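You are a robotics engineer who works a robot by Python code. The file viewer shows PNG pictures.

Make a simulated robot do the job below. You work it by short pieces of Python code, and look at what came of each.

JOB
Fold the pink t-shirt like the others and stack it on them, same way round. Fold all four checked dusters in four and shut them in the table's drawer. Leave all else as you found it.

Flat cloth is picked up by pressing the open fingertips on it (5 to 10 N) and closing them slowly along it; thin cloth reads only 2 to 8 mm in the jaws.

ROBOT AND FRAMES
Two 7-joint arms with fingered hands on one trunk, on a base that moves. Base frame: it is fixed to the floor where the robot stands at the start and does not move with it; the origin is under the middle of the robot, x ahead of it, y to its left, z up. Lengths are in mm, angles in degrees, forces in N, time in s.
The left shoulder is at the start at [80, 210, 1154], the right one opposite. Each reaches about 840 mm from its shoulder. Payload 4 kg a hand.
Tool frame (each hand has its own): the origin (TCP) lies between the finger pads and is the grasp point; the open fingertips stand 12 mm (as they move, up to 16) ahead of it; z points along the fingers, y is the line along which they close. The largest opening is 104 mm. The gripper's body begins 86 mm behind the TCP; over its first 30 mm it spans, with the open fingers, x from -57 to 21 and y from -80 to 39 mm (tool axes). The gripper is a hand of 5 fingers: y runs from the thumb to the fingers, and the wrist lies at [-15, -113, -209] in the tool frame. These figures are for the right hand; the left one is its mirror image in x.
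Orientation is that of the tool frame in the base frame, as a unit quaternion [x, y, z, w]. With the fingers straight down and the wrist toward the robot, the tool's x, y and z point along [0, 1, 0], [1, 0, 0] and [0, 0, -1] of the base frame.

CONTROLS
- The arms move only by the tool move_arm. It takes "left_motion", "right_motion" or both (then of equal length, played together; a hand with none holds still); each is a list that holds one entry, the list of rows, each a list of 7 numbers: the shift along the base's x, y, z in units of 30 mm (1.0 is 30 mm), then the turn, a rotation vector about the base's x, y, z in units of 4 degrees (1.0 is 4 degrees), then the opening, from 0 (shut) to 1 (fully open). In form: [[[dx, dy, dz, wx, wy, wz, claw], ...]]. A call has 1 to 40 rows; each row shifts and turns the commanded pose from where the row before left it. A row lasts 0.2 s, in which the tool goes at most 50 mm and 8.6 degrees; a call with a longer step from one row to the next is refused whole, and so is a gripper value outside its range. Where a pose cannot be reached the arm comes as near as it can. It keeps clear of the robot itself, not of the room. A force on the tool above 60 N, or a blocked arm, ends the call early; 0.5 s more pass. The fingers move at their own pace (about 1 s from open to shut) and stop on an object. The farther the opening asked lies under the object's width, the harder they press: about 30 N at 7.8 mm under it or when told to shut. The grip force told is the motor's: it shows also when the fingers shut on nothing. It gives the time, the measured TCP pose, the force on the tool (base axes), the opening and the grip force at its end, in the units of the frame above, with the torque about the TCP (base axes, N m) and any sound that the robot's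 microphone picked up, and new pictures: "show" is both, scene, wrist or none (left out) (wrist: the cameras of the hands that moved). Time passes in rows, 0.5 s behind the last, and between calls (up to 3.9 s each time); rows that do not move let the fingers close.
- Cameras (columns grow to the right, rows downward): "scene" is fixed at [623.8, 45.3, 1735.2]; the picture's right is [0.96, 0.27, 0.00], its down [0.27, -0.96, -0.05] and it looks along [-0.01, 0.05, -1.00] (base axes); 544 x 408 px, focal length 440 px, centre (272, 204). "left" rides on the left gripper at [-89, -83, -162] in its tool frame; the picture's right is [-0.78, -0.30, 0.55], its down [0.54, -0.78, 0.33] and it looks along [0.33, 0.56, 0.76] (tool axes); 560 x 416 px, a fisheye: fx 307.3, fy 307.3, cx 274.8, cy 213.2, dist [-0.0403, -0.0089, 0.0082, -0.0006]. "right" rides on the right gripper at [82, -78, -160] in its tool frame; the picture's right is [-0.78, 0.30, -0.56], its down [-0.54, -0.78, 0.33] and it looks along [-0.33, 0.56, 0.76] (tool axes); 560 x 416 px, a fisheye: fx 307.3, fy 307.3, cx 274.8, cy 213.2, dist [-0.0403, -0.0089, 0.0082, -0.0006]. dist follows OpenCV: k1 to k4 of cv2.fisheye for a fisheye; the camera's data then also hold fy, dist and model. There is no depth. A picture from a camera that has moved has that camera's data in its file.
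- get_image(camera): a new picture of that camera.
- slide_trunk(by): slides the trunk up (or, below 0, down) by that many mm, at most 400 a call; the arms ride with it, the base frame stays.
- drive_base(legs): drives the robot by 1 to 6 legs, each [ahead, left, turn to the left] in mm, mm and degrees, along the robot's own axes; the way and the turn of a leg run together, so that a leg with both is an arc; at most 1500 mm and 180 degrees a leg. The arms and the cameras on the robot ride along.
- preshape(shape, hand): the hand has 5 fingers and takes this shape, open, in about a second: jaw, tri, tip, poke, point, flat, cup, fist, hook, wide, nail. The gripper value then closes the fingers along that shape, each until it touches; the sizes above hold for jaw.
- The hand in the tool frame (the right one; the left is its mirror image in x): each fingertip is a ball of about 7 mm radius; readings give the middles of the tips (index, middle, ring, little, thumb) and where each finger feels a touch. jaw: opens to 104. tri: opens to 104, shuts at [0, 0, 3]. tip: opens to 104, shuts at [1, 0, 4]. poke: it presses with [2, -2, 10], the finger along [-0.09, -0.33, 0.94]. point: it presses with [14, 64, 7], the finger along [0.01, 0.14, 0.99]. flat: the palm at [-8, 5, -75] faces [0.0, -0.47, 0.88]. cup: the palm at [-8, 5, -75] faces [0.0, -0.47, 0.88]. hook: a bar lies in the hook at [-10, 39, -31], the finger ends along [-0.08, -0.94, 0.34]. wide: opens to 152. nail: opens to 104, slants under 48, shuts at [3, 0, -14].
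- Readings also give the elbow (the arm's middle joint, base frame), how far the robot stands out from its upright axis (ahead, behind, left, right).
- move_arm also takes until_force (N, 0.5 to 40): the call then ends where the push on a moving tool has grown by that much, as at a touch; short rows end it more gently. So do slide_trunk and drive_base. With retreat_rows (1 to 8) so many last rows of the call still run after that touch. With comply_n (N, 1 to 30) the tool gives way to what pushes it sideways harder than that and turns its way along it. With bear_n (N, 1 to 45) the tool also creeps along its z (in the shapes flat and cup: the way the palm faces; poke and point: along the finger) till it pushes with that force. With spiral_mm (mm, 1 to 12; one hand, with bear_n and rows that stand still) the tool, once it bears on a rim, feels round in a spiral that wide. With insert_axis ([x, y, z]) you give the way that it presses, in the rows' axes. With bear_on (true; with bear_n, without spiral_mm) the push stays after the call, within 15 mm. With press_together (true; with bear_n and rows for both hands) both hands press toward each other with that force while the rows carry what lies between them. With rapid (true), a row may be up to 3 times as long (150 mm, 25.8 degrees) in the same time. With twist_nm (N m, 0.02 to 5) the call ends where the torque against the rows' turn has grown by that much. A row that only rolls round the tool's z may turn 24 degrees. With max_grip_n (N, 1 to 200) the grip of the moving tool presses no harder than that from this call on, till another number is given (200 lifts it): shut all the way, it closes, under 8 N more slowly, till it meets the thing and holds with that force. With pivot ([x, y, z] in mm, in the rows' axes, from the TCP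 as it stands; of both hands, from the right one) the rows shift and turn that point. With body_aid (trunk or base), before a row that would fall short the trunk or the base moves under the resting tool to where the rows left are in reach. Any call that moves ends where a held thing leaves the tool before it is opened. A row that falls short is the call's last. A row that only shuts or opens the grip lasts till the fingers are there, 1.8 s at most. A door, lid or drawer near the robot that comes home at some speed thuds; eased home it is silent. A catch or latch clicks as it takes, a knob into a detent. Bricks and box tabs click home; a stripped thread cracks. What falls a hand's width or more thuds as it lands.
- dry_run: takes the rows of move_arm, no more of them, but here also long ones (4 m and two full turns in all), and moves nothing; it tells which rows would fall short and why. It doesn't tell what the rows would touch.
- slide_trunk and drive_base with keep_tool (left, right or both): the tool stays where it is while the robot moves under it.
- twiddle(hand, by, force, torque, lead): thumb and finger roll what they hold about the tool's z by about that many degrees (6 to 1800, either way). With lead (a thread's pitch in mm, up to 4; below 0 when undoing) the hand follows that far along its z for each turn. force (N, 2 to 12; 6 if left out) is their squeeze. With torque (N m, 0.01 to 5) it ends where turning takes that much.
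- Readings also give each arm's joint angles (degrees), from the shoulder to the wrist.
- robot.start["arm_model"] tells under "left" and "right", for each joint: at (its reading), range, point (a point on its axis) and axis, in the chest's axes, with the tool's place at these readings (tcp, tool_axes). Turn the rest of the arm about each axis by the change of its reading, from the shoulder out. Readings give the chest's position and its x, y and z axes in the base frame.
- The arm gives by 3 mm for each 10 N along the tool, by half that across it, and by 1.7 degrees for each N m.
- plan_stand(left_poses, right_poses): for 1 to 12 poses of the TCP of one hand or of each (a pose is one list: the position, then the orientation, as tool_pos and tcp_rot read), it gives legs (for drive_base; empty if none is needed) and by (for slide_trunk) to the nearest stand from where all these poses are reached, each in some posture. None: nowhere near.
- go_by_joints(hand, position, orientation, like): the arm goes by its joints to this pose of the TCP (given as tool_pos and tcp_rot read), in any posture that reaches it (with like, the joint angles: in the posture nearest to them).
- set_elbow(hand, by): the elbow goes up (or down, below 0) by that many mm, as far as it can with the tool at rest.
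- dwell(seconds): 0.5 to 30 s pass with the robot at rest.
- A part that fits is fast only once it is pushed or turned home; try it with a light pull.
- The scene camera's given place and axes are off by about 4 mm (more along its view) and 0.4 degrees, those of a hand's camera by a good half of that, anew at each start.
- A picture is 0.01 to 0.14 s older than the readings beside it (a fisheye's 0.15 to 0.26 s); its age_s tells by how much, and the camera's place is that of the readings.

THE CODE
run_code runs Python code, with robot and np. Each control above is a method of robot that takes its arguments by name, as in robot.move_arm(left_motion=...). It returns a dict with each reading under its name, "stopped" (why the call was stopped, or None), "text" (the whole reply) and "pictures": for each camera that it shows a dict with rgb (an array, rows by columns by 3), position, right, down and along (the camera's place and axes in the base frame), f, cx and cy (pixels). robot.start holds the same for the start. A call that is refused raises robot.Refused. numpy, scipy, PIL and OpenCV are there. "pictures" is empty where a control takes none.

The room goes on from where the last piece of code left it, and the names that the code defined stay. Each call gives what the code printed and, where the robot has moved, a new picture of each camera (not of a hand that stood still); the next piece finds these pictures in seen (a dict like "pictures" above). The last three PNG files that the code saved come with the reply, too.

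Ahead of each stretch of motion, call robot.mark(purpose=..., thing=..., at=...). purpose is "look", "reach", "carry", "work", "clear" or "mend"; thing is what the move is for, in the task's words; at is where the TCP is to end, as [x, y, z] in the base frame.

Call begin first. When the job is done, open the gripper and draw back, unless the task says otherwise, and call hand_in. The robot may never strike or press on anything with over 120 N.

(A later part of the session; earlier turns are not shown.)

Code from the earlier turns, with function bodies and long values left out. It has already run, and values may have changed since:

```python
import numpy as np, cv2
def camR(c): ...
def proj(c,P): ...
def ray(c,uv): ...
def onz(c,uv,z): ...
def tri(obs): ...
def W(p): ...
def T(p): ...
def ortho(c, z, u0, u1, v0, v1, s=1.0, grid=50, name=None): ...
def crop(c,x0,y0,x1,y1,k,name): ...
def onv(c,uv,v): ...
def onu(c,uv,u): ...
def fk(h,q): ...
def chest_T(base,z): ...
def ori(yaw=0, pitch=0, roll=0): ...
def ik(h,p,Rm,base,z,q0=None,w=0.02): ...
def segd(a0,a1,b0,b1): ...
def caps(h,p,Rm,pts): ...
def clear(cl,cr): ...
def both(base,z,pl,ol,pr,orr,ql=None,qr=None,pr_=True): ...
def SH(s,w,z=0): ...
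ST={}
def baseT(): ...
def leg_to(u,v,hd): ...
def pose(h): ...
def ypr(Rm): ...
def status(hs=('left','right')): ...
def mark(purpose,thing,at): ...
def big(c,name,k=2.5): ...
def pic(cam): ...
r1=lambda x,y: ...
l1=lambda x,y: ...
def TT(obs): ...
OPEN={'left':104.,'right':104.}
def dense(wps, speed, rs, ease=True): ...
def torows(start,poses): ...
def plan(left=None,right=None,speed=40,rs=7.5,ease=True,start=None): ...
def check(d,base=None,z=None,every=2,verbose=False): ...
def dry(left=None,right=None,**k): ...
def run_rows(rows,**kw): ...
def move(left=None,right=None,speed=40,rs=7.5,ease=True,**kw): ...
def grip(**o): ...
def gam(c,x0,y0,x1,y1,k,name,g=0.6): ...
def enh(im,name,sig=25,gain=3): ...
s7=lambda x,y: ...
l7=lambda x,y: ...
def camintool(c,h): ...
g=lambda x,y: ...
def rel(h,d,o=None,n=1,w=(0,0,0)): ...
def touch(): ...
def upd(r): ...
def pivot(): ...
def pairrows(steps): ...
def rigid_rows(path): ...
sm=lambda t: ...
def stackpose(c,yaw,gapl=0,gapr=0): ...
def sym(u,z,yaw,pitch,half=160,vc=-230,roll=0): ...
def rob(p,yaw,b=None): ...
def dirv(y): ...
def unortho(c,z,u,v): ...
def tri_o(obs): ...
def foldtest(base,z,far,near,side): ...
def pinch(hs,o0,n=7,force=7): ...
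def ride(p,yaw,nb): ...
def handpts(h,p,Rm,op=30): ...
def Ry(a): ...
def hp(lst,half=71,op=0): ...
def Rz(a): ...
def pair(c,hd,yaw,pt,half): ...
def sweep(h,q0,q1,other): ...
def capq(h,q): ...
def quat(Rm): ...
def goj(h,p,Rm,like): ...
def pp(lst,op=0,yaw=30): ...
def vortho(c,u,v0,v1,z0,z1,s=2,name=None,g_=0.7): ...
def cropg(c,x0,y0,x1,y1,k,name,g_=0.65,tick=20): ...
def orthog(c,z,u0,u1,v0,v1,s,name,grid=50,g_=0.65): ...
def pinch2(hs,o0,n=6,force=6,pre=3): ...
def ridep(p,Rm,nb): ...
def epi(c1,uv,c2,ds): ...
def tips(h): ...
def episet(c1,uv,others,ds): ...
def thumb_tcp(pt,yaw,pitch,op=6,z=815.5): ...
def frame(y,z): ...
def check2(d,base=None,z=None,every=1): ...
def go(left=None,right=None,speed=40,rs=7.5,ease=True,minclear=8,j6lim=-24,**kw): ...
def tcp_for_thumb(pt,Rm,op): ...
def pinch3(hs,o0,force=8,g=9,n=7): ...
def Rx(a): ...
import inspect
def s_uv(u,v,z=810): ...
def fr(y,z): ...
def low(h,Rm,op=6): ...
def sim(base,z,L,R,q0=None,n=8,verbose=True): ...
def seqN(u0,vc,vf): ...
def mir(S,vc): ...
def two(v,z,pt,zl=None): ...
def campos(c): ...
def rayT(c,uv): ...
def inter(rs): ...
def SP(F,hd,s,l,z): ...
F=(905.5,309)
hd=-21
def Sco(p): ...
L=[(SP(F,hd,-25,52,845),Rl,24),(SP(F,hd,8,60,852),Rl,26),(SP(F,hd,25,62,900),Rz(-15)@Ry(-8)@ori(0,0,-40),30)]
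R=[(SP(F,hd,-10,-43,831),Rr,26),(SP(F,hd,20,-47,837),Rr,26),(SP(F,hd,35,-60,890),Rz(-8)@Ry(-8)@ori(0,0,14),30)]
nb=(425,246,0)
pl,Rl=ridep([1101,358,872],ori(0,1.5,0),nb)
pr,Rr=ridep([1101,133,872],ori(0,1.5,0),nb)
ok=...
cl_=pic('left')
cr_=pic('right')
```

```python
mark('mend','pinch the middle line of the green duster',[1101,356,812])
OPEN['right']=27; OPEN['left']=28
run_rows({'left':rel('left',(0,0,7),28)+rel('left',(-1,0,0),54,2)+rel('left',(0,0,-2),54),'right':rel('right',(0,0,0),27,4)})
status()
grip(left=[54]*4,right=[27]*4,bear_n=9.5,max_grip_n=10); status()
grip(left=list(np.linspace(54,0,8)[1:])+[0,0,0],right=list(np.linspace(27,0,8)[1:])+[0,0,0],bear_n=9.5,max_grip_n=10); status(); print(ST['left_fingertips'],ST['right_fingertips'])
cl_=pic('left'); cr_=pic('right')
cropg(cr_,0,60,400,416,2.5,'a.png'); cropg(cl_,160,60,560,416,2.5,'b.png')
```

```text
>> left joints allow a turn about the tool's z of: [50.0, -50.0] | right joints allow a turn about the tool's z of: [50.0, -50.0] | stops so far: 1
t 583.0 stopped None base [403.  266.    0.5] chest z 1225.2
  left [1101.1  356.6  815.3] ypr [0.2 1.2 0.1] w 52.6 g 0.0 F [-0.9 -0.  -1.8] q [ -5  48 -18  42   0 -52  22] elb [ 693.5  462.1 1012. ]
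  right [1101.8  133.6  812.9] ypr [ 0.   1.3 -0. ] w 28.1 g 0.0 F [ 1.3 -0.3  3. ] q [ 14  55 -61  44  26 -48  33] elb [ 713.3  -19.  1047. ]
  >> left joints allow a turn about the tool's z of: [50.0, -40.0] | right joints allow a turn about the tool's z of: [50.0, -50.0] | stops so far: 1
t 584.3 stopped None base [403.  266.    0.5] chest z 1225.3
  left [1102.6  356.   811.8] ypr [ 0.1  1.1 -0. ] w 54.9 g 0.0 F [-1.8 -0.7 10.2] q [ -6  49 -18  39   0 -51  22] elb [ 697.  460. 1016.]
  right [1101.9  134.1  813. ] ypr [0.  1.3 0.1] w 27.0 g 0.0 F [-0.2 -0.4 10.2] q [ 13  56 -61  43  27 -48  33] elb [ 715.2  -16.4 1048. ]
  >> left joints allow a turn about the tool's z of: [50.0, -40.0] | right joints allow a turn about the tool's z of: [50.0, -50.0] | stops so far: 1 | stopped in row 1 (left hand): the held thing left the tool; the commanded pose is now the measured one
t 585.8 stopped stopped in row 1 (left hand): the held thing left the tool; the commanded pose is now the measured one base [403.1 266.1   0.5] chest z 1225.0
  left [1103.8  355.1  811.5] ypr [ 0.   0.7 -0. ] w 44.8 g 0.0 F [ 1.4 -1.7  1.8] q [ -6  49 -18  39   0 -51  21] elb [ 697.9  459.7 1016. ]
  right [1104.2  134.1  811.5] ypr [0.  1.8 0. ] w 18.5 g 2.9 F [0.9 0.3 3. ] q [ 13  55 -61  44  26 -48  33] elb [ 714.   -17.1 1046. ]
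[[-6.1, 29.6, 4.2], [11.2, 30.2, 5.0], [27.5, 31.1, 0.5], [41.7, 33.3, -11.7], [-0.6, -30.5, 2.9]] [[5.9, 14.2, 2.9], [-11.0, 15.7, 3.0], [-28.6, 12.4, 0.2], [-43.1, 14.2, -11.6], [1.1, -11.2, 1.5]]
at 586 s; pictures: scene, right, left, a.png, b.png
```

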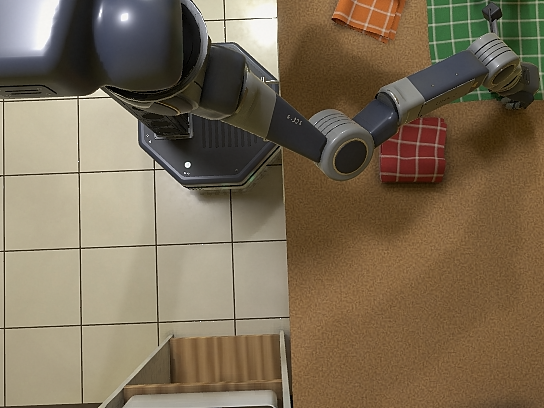

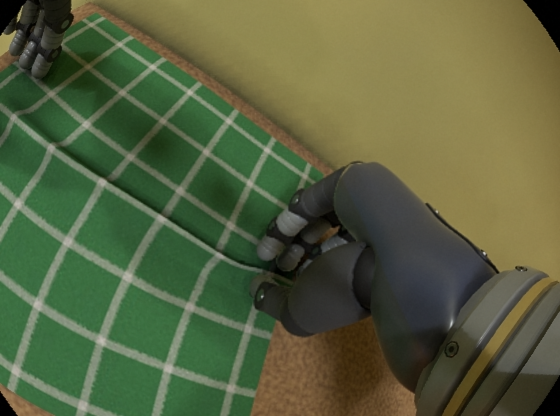

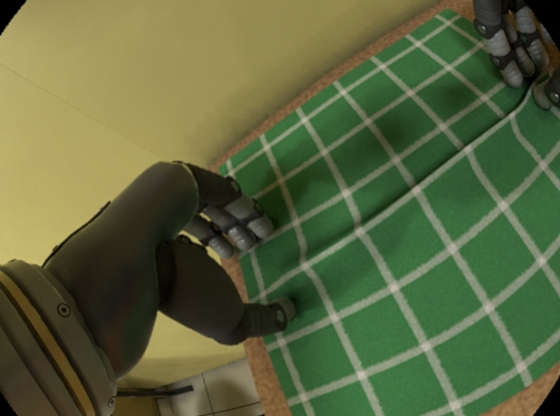

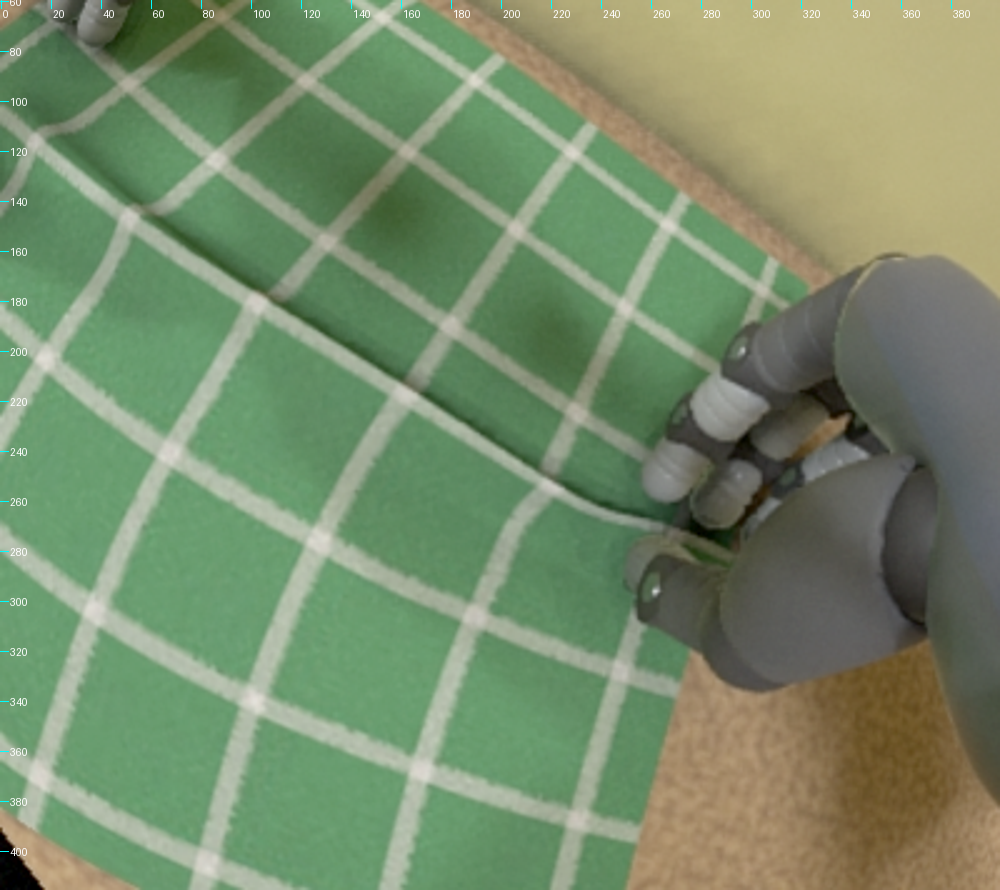

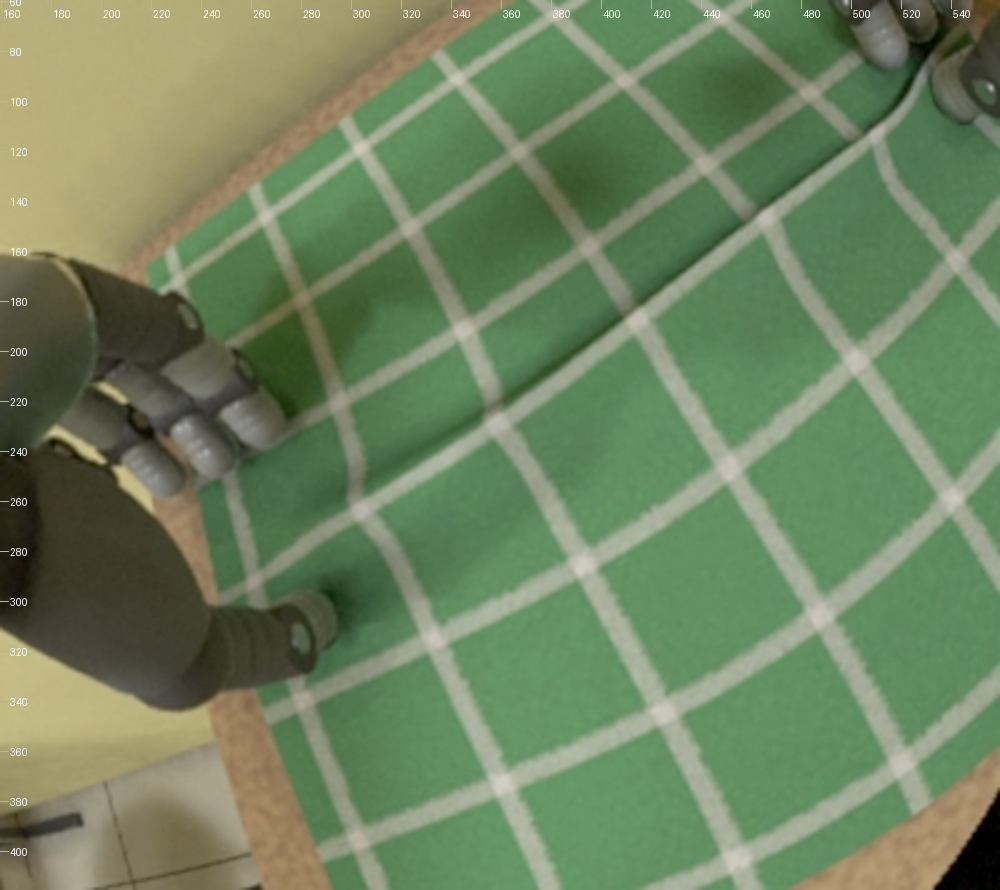

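```python
def pinch_on(hs,force=8,g=10,tries=4):
    for k in range(tries):
        o={h:float(ST[h+'_opening']) if h+'_opening' in ST else None for h in hs}
        o={h:max(0,(ST[h+'_fingertips'][0][1]+ST[h+'_fingertips'][1][1])/2-ST[h+'_fingertips'][4][1]-15) for h in hs}
        grip(**{h:[o[h]]*3 for h in hs},bear_n=force,max_grip_n=g)
        n=max(2,int(np.ceil(max(o.values())/8)))
        grip(**{h:list(np.linspace(o[h],0,n+1)[1:])+[0,0] for h in hs},bear_n=force,max_grip_n=g)
        status(hs)
        if not ST.get('stopped'): break
    print({h:ST[h+'_fingertips'] for h in hs})
print(ST.get('stopped'))
pinch_on(('left','right'),force=8,g=10,tries=2)
cl_=pic('left'); cr_=pic('right')
cropg(cr_,0,60,400,416,2.5,'a.png'); cropg(cl_,160,60,560,416,2.5,'b.png')
```

```text
stopped in row 1 (left hand): the held thing left the tool; the commanded pose is now the measured one
  >> left joints allow a turn about the tool's z of: [50.0, -40.0] | right joints allow a turn about the tool's z of: [50.0, -50.0] | stops so far: 1
  >> left joints allow a turn about the tool's z of: [50.0, -40.0] | right joints allow a turn about the tool's z of: [50.0, -50.0] | stops so far: 1
t 591.0 stopped None base [403.  266.    0.5] chest z 1225.2
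  left [1105.1  355.   809. ] ypr [0.  1.6 0. ] w 16.7 g 9.8 F [ 1.1 -0.7  7.7] q [ -6  49 -18  38   0 -50  22] elb [ 697.  460. 1015.]
  right [1104.6  133.7  810.4] ypr [ 0.1  2.1 -0. ] w 13.6 g 9.9 F [-0.3 -0.   7.5] q [ 13  55 -61  43  26 -47  33] elb [ 714.3  -16.1 1046. ]
{'left': [[-5.1, 8.4, 2.4], [11.0, 15.9, 2.3], [28.8, 10.0, -0.4], [41.5, 12.1, -12.3], [-1.0, -4.9, 0.2]], 'right': [[5.4, 10.1, 2.0], [-10.7, 11.8, 2.0], [-28.3, 8.9, -0.3], [-43.5, 10.3, -13.7], [0.6, -6.2, -0.1]]}
at 591 s; pictures: scene, right, left, a.png, b.png
```

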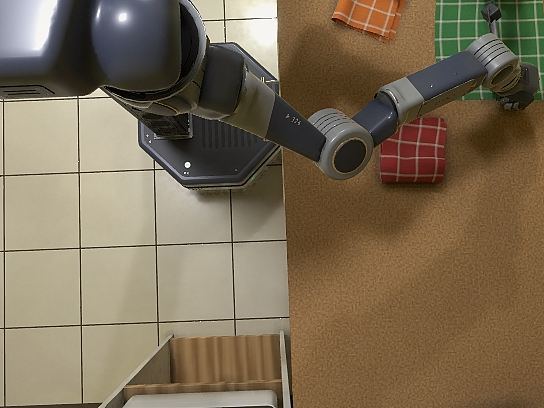

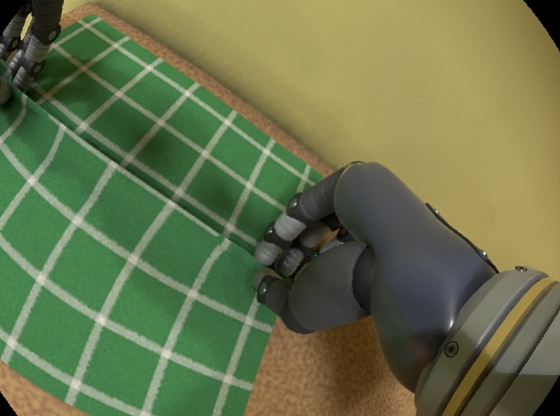

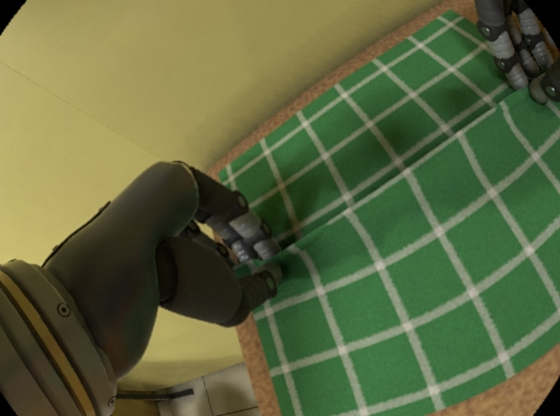

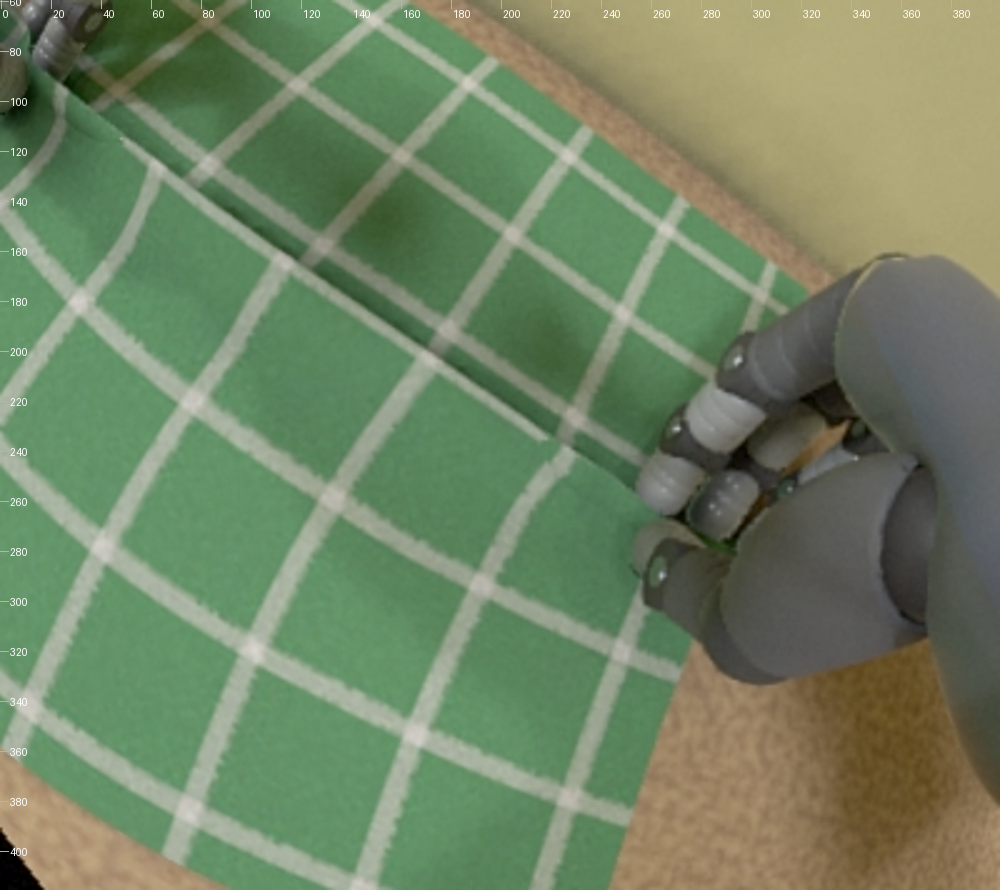

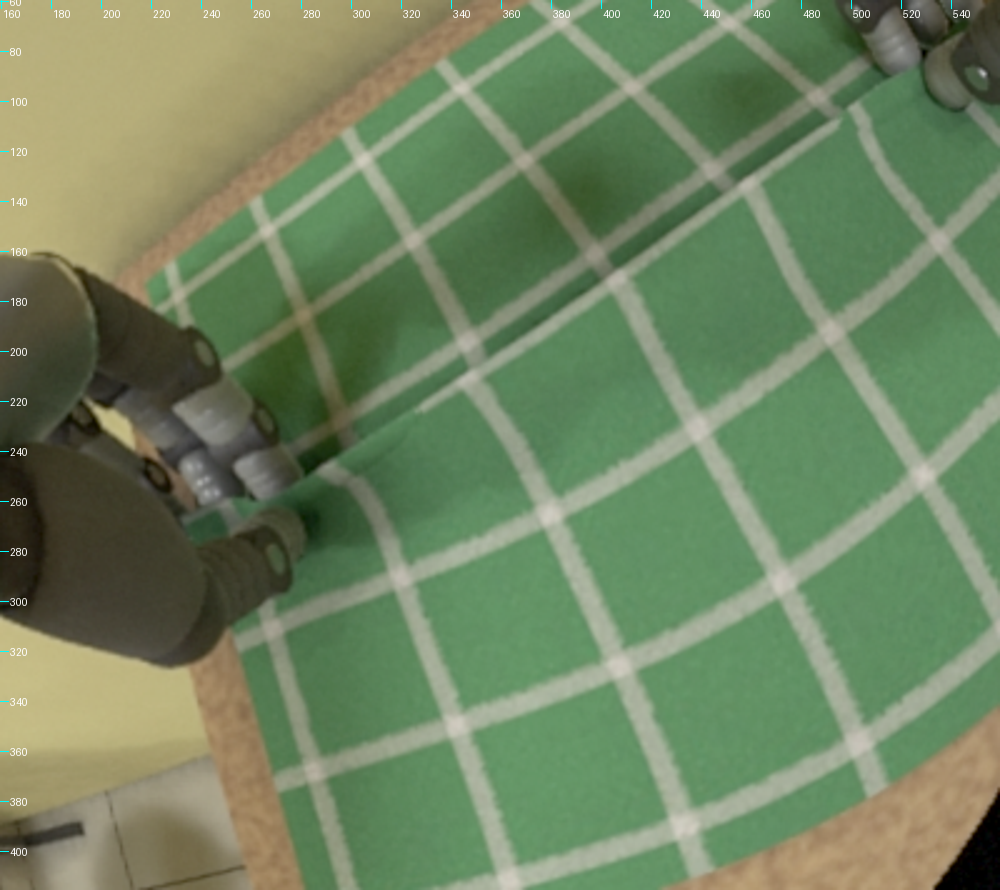

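```python
grip(left=[0,0,0],right=[0,0,0],max_grip_n=16); status()
mark('carry','green duster',[1000,378,978])
Ro=ori(0,1,0); R2=ori(0,8,0)
ok=go([([1104,356,850],Ro,0),([1095,357,930],Ro,0),([1010,378,982],R2,0)],[([1104,132,850],Ro,0),([1095,133,930],Ro,0),([1010,154,982],R2,0)],speed=18)
status()
cl_=pic('left'); cr_=pic('right')
cropg(cr_,0,40,400,416,2.5,'a.png'); cropg(cl_,160,40,560,416,2.5,'b.png')
```

```text
>> left joints allow a turn about the tool's z of: [50.0, -40.0] | right joints allow a turn about the tool's z of: [50.0, -50.0] | stops so far: 1
t 592.1 stopped None base [403.  266.    0.5] chest z 1225.3
  left [1104.6  354.5  809.5] ypr [ 0.1  1.6 -0.3] w 9.7 g 15.6 F [ 0.2 -1.1  8.4] q [ -6  49 -18  38   0 -50  22] elb [ 697.  460. 1015.]
  right [1104.1  133.9  811. ] ypr [ 0.1  2.1 -0. ] w 7.8 g 16.1 F [-0.2 -0.3  9.1] q [ 13  55 -61  43  26 -47  33] elb [ 714.3  -16.1 1046. ]
rows 14 clear (8, ('cam', 'cam'), 0) j6max {'left': -50, 'right': -48} err 0 shelf top 1221 umax 1158 vmin -130 zlow 834 {'left': [0, 39, -18, 88, -1, -83, 18], 'right': [27, 55, -62, 89, 21, -79, 43]}
  >> left joints allow a turn about the tool's z of: [140.0, -130.0] | right joints allow a turn about the tool's z of: [70.0, -140.0] | stops so far: 1
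t 595.6 stopped None base [403.  266.    0.5] chest z 1224.7
  left [1007.5  379.5  974.8] ypr [0.2 7.1 0.2] w 4.8 g 15.7 F [-0.5 -0.7 -1.5] q [  0  38 -17  90  -2 -84  17] elb [652.5 481.6 977. ]
  right [1009.2  154.   976.7] ypr [-0.3  7.5  0.2] w 0.6 g 15.9 F [ 0.3 -0.1 -1. ] q [ 27  55 -62  90  20 -80  43] elb [ 689.8  -69.2 1044. ]
at 596 s; pictures: scene, right, left, a.png, b.png
```

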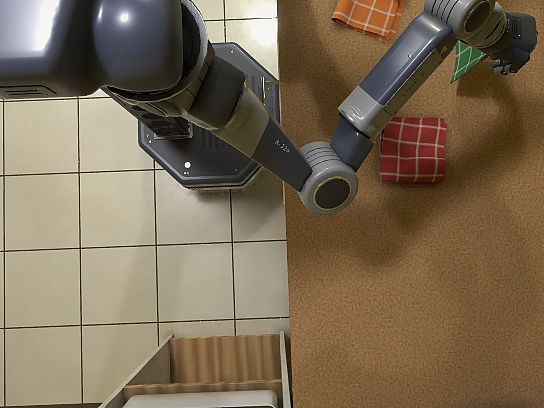

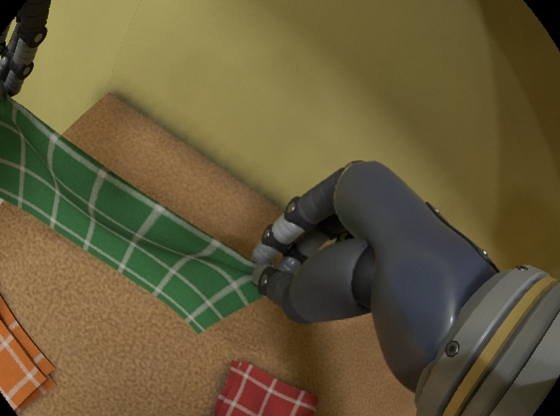

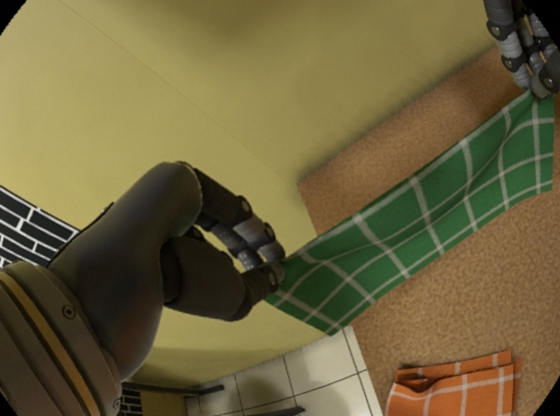

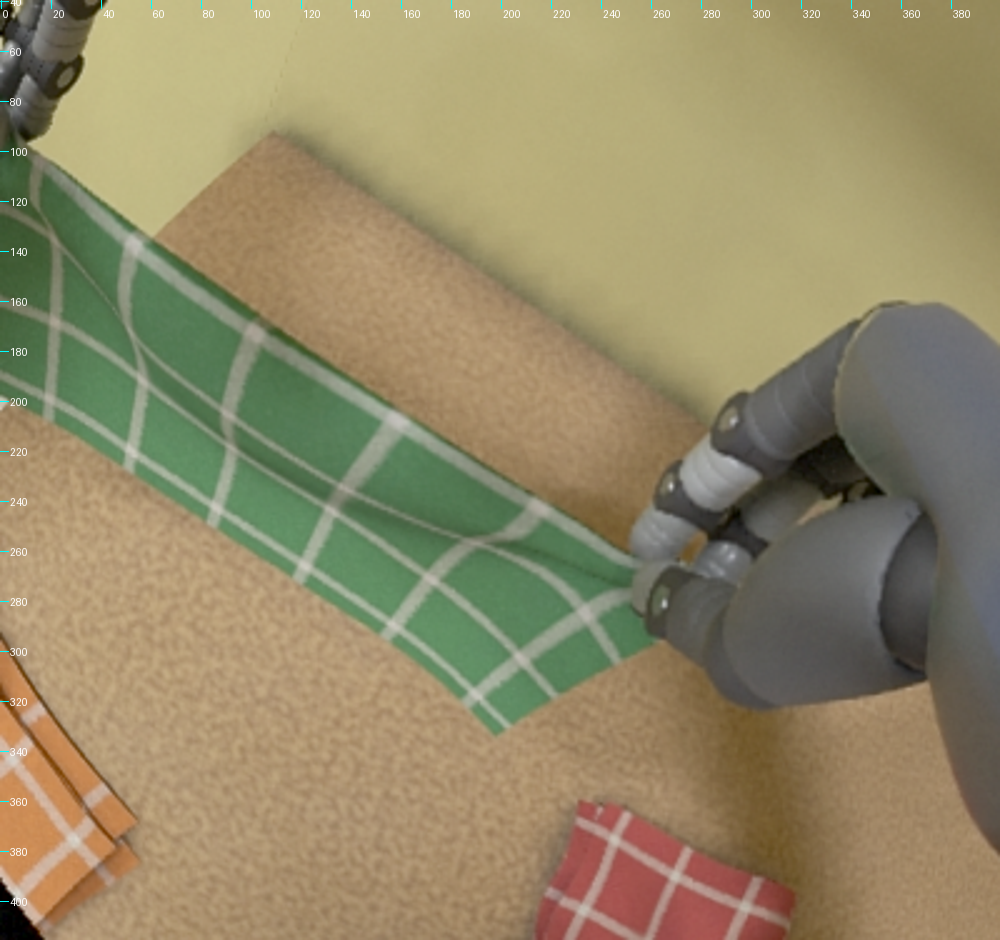

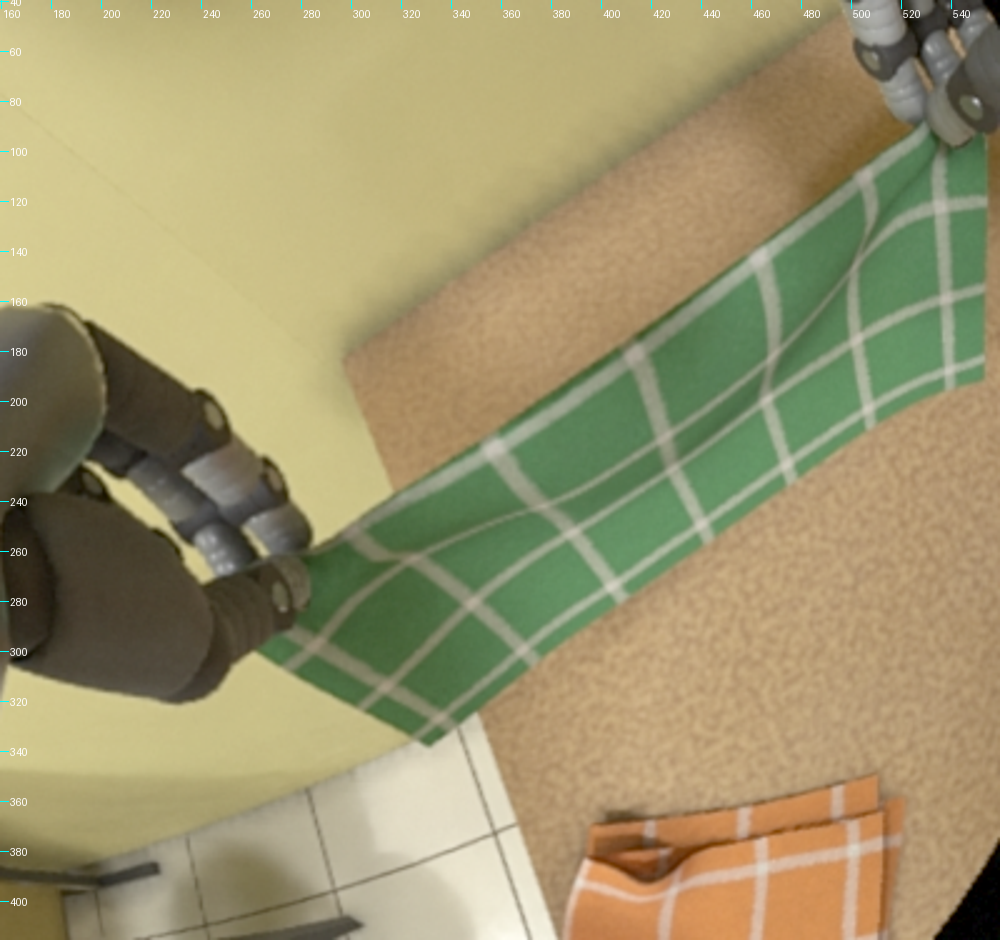

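```python
nb=(190,90,0)
mark('carry','green duster',[634,203,824])
upd(robot.drive_base(legs=[leg_to(*nb)])); status()
def two0(u,z,pt,vl=202,vr=-23): return ([u,vl,z],ori(0,pt,0),0),([u,vr,z],ori(0,pt,0),0)
P=[two0(772,940,8),two0(725,892,14),two0(670,848,22),two0(634,823,28)]
mark('work','first fold of the green duster',[634,202,823])
ok=go([p[0] for p in P],[p[1] for p in P],speed=18)
status()
cl_=pic('left'); cr_=pic('right'); sc=pic('scene')
orthog(cl_,802,560,860,-100,280,2.5,'a.png'); orthog(cr_,802,560,860,-100,280,2.5,'b.png'); orthog(sc,802,560,860,-100,280,2.5,'c.png')
```

```text
t 598.3 stopped None base [187.7  87.7  -0.7] chest z 1224.7
  left [794.9 194.3 974.5] ypr [-0.5  7.   0.2] w 4.8 g 15.4 F [-0.4 -2.8 -0.4] q [  0  38 -17  90  -2 -84  17] elb [441.3 301.5 977. ]
  right [793.7 -31.2 976.1] ypr [-1.   7.4  0.2] w 0.7 g 16.2 F [-0.2  0.6 -0.8] q [ 27  55 -62  90  20 -80  43] elb [ 471.1 -250.  1044. ]
rows 14 clear (11, ('cam', 'cam'), 0) j6max {'left': -26, 'right': -56} err 0 shelf top 0 umax 838 vmin -353 zlow 836 {'left': [6, -21, -21, 106, -39, -26, 35], 'right': [81, 31, -136, 105, -44, -56, 82]}
  >> left joints allow a turn about the tool's z of: [90.0, -140.0] | right joints allow a turn about the tool's z of: [140.0, -330.0] | stops so far: 1
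t 602.1 stopped None base [187.7  87.8  -0.7] chest z 1225.1
  left [633.5 201.6 823.4] ypr [ 0.3 28.1 -0.2] w 4.8 g 16.5 F [ 1.1 -1.2 -1.2] q [  6 -22 -21 107 -41 -26  37] elb [141.9 291.6 953. ]
  right [633.3 -23.  822.9] ypr [-0.1 28.2 -0.2] w 0.7 g 16.0 F [-0.7  0.1  0.9] q [  83   31 -138  106  -45  -56   82] elb [ 270.4 -289.5  975. ]
at 602 s; pictures: scene, right, left, a.png, b.png, c.png
```

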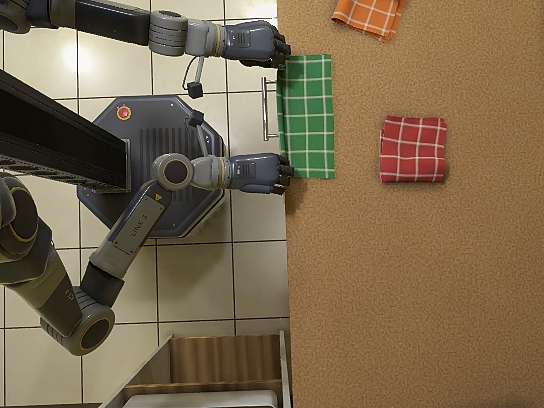

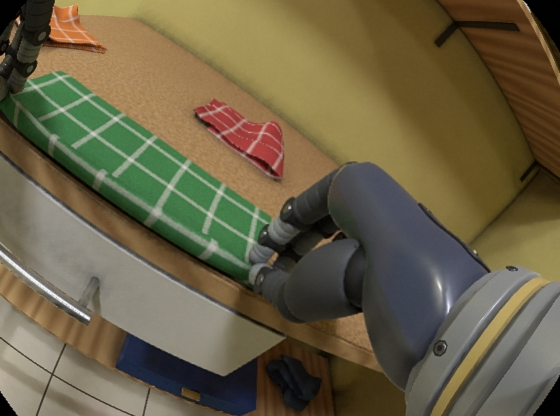

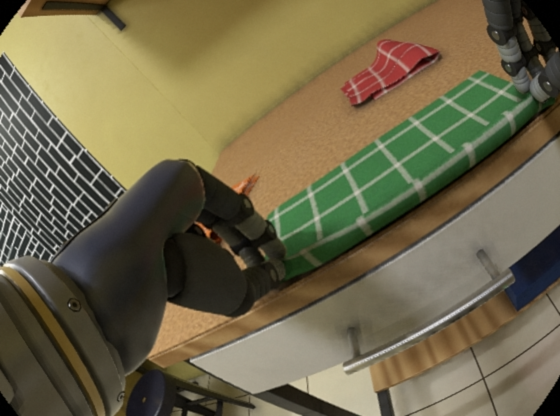

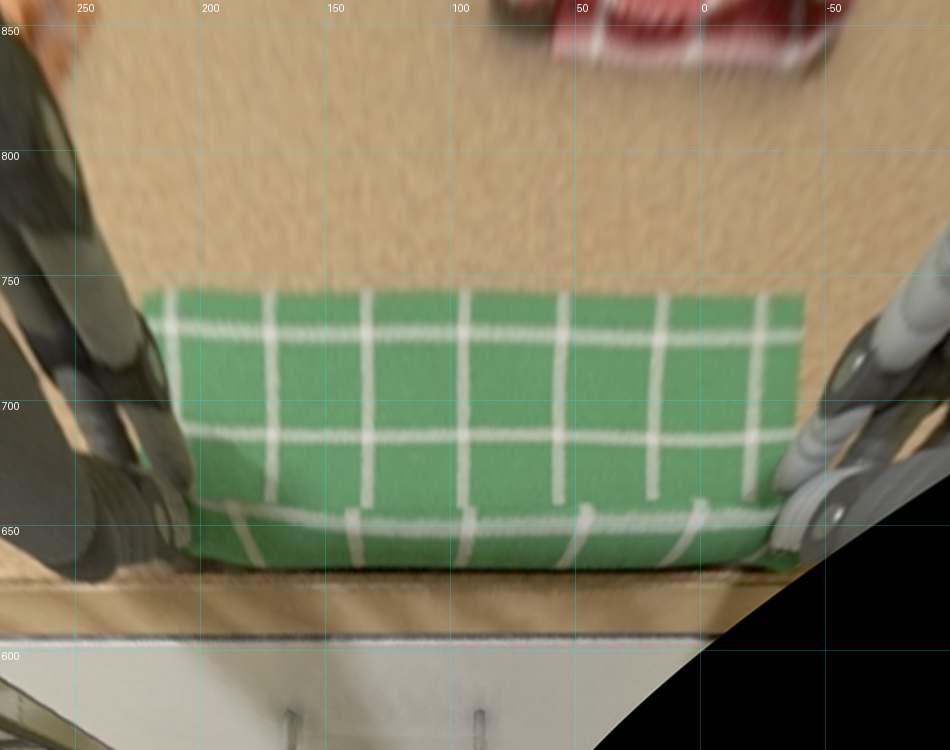

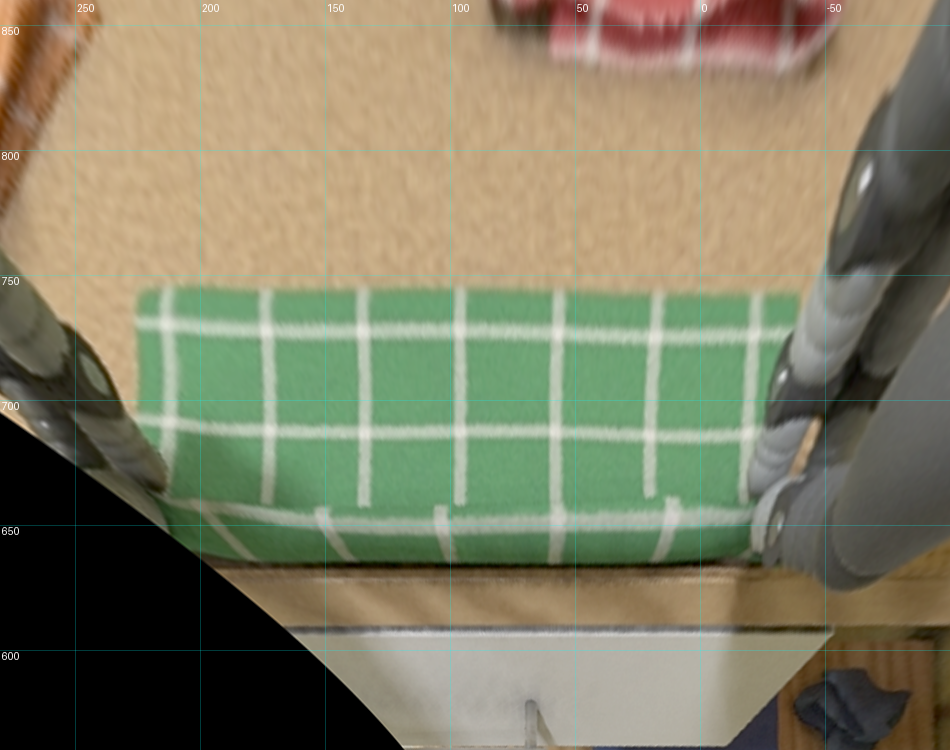

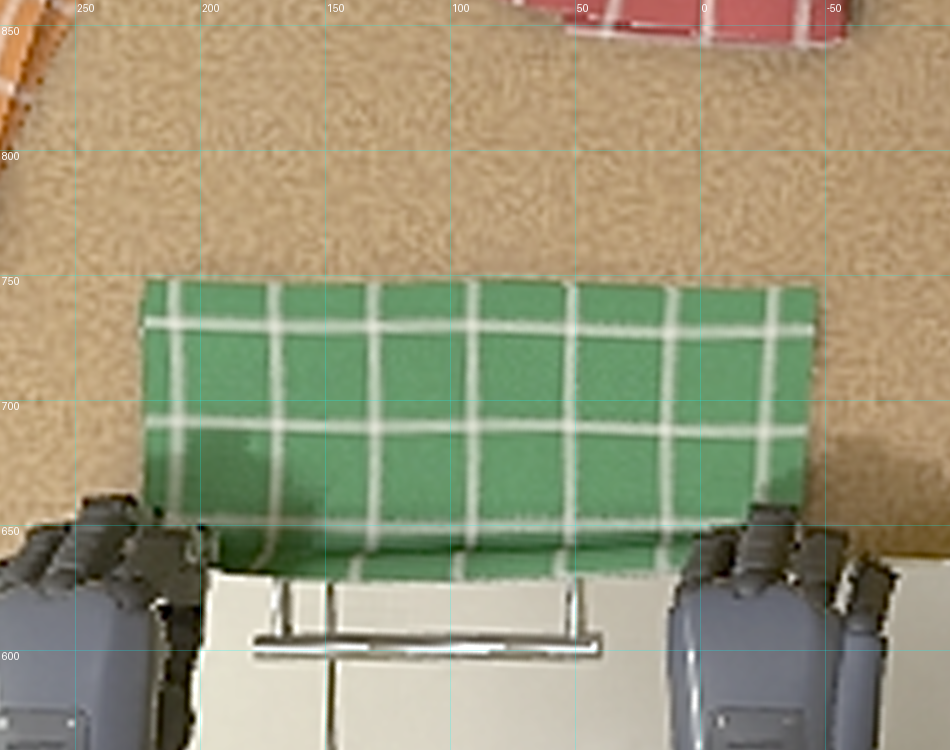

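```python
mark('clear','green duster',[600,202,850])
grip(left=[16,24],right=[16,24])
L=[([622,202,838],ori(0,27,0),26),([590,170,856],ori(-4,24,0),32),([580,40,850],ori(-8,26,-4),44),([590,-18,828],ori(-6,32,-3),46)]
R=[([622,-23,840],ori(0,27,0),26),([610,-70,875],ori(2,20,8),30),([650,-165,900],ori(12,6,22),34),([665,-170,905],ori(20,0,30),36)]
rows,d=plan(L,R,30); check2(d)
print(robot.dry_run(**{h+'_motion':[rows[h][:40]] for h in rows})['text'][:600])
```

```text
>> left joints allow a turn about the tool's z of: [90.0, -140.0] | right joints allow a turn about the tool's z of: [140.0, -330.0] | stops so far: 1
rows 11 clear (11, ('cam', 'cam'), 0) j6max {'left': -29, 'right': 31} err 0 shelf top 0 umax 734 vmin -482 zlow 848 {'left': [-7, 5, -62, 87, -62, -63, 82], 'right': [53, 105, -147, 85, 28, 31, 103]}
every row is in reach
left fingertips at the last pose, as now bent (base frame): [[586.0, 161.0, 835.0], [583.0, 178.0, 834.0], [578.0, 194.0, 836.0], [570.0, 209.0, 847.0], [552.0, 160.0, 814.0]]
right fingertips at the last pose, as now bent (base frame): [[696.0, 59.0, 904.0], [705.0, 47.0, 896.0], [715.0, 34.0, 891.0], [728.0, 20.0, 893.0], [669.0, 31.0, 902.0]]
at 604 s; pictures: scene, right, left
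```

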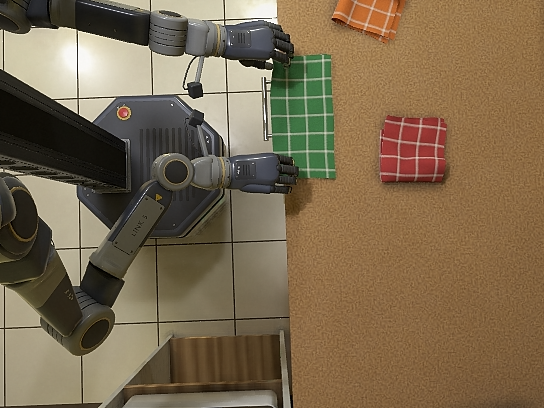

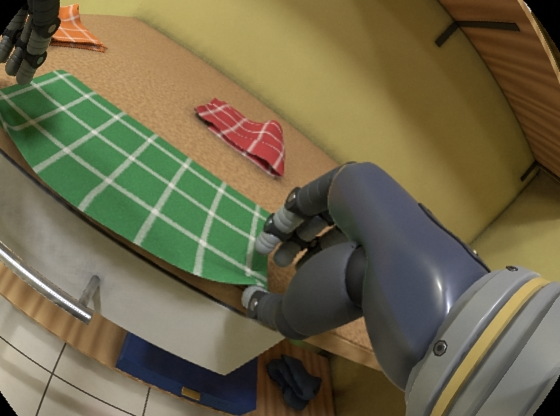

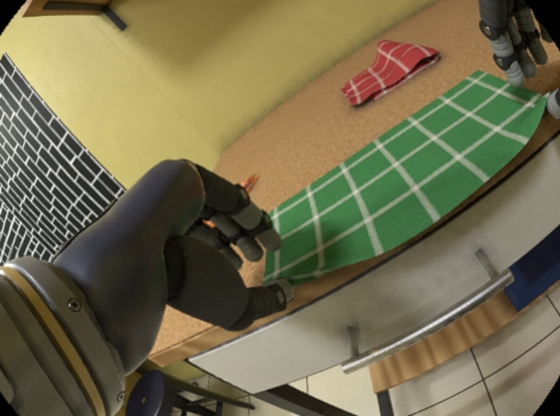

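```python
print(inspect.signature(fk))
b=baseT(); zc=ST['chest position'][2]
qa,_,_,_=ik('right',np.array([606,-40,862.]),ori(0,25,3),b,zc,np.array(ST['right_joint angles'],float))
pe,Re=np.array([690,-130,905.]),ori(22,0,30)
qb,e1,e2,_=ik('right',pe,Re,b,zc,np.array([27,7,-16,109,38,-81,0.])); print(qa,qb,e1)
try:
    for t in np.linspace(0,1,9):
        out=fk('right',qa*(1-t)+qb*t,b,zc); print(np.round(out[0]))
except Exception as e: print(e)
```

```text
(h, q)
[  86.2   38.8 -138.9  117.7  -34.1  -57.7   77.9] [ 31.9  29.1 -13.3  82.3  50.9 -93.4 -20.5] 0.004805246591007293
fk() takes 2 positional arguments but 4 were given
at 604 s; pictures: none, as the robot has not moved
```

```python
Rc,cc=chest_T(b,zc); print(Rc,cc)
o=fk('right',qa); print([np.shape(x) for x in o])
def fkT(h,q,b,zc):
    Rc,cc=chest_T(b,zc); o=fk(h,q); return cc+Rc@o[0],Rc@o[1]
for pe,Re in [([690,-130,905.],ori(22,0,30)),([665,-110,910.],ori(18,4,36))]:
    qb,e1,e2,_=ik('right',np.array(pe),Re,b,zc,np.array([27,7,-16,109,38,-81,0.])); print(qb)
    for t in np.linspace(0,1,9): p,Rm=fkT('right',qa*(1-t)+qb*t,b,zc); print(np.round(p),np.round(Rm[:,2],2))
```

```text
[[ 1.  0.  0.]
 [-0.  1.  0.]
 [ 0.  0.  1.]] [ 187.7   87.8 1225.1]
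[(3,), (3, 3), (7, 3)]
[ 31.9  29.1 -13.3  82.3  50.9 -93.4 -20.5]
[606. -40. 862.] [ 0.4  0.1 -0.9]
[649. -91. 862.] [ 0.4 -0.1 -0.9]
[ 678. -133.  865.] [ 0.3 -0.2 -0.9]
[ 694. -162.  867.] [ 0.1 -0.2 -1. ]
[ 701. -176.  869.] [ 0.  -0.1 -1. ]
[ 702. -176.  871.] [-0.1 -0.  -1. ]
[ 699. -165.  876.] [-0.2  0.1 -1. ]
[ 695. -148.  888.] [-0.2  0.3 -0.9]
[ 690. -130.  905.] [-0.2  0.5 -0.9]
[ 33.1  20.8 -11.1  90.   54.9 -91.8 -18.1]
[606. -40. 862.] [ 0.4  0.1 -0.9]
[648. -81. 868.] [ 0.4 -0.1 -0.9]
[ 675. -112.  873.] [ 0.3 -0.1 -0.9]
[ 689. -132.  875.] [ 0.2 -0.1 -1. ]
[ 693. -140.  877.] [ 0.1 -0.  -1. ]
[ 690. -138.  879.] [-0.   0.1 -1. ]
[ 684. -128.  884.] [-0.1  0.3 -1. ]
[ 675. -117.  895.] [-0.1  0.4 -0.9]
[ 665. -110.  910.] [-0.1  0.6 -0.8]
at 604 s; pictures: none, as the robot has not moved
```

```python
ok=go([([620,202,832],ori(0,27,0),26),([596,196,848],ori(-2,25,0),30)],[([620,-24,832],ori(0,27,0),26),([602,-38,860],ori(0,25,3),30)],speed=18)
if ok:
    mark('reach','open corner of the green duster',[680,-135,908])
    goj('right',[680,-135,908],ori(20,2,33),[32,25,-12,86,52,-92,-19]); status()
    mark('reach','fold corner of the green duster',[620,-22,808])
    ok=go([([580,90,850],ori(-6,26,-2),42),([585,-14,828],ori(-6,32,-2),46)],None,speed=32)
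status()
cl_=pic('left'); cr_=pic('right'); sc=pic('scene')
cropg(cl_,120,100,480,416,2.8,'a.png'); cropg(cr_,0,160,300,416,3.2,'b.png'); orthog(sc,802,560,860,-100,280,2.5,'c.png')
```

```text
rows 4 clear (11, ('cam', 'cam'), 0) j6max {'left': -28, 'right': -57} err 0 shelf top 0 umax 653 vmin -385 zlow 841 {'left': [1, -26, -19, 116, -34, -32, 29], 'right': [87, 39, -140, 118, -35, -58, 79]}
  >> left joints allow a turn about the tool's z of: [100.0, -30.0] | right joints allow a turn about the tool's z of: [150.0, -330.0] | stops so far: 1
  >> stops so far: 1
t 608.9 stopped None base [187.7  87.8  -0.7] chest z 1225.1
  left [596.2 196.  847.8] ypr [-2.4 25.3  0.4] w 29.8 g 0.0 F [ 0.1 -1.7  0. ] q [  1 -27 -19 116 -35 -32  29] elb [116.2 303.  968. ]
  right [ 680.2 -134.9  908. ] ypr [19.9  2.  33. ] w 28.6 g 0.1 F [-0.7  1.6 -0.5] q [ 33  26 -10  86  53 -95 -21] elb [ 357.5 -188.3  946. ]
rows 8 clear (50, ('cam', 'up'), 7) j6max {'left': -33} err 0 shelf top 0 umax 621 vmin -99 zlow 1000000000 {'left': [-3, 4, -67, 88, -63, -65, 82]}
  >> left joints allow a turn about the tool's z of: [0.0, -120.0] | stops so far: 1
t 610.9 stopped None base [187.7  87.8  -0.7] chest z 1224.3
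  left [584.4 -14.1 827.4] ypr [-5.6 31.8 -2.1] w 45.2 g 0.1 F [ 0.8 -0.2 -1.3] q [  7   8 -82  89 -60 -70  84] elb [306.7 320.6 927. ]
  right [ 680.3 -135.6  907.7] ypr [20.   1.9 33. ] w 28.6 g 0.0 F [-1.6  1.7 -1.1] q [ 33  26 -10  86  53 -95 -21] elb [ 357.5 -188.3  945. ]
at 611 s; pictures: scene, right, left, a.png, b.png, c.png
```

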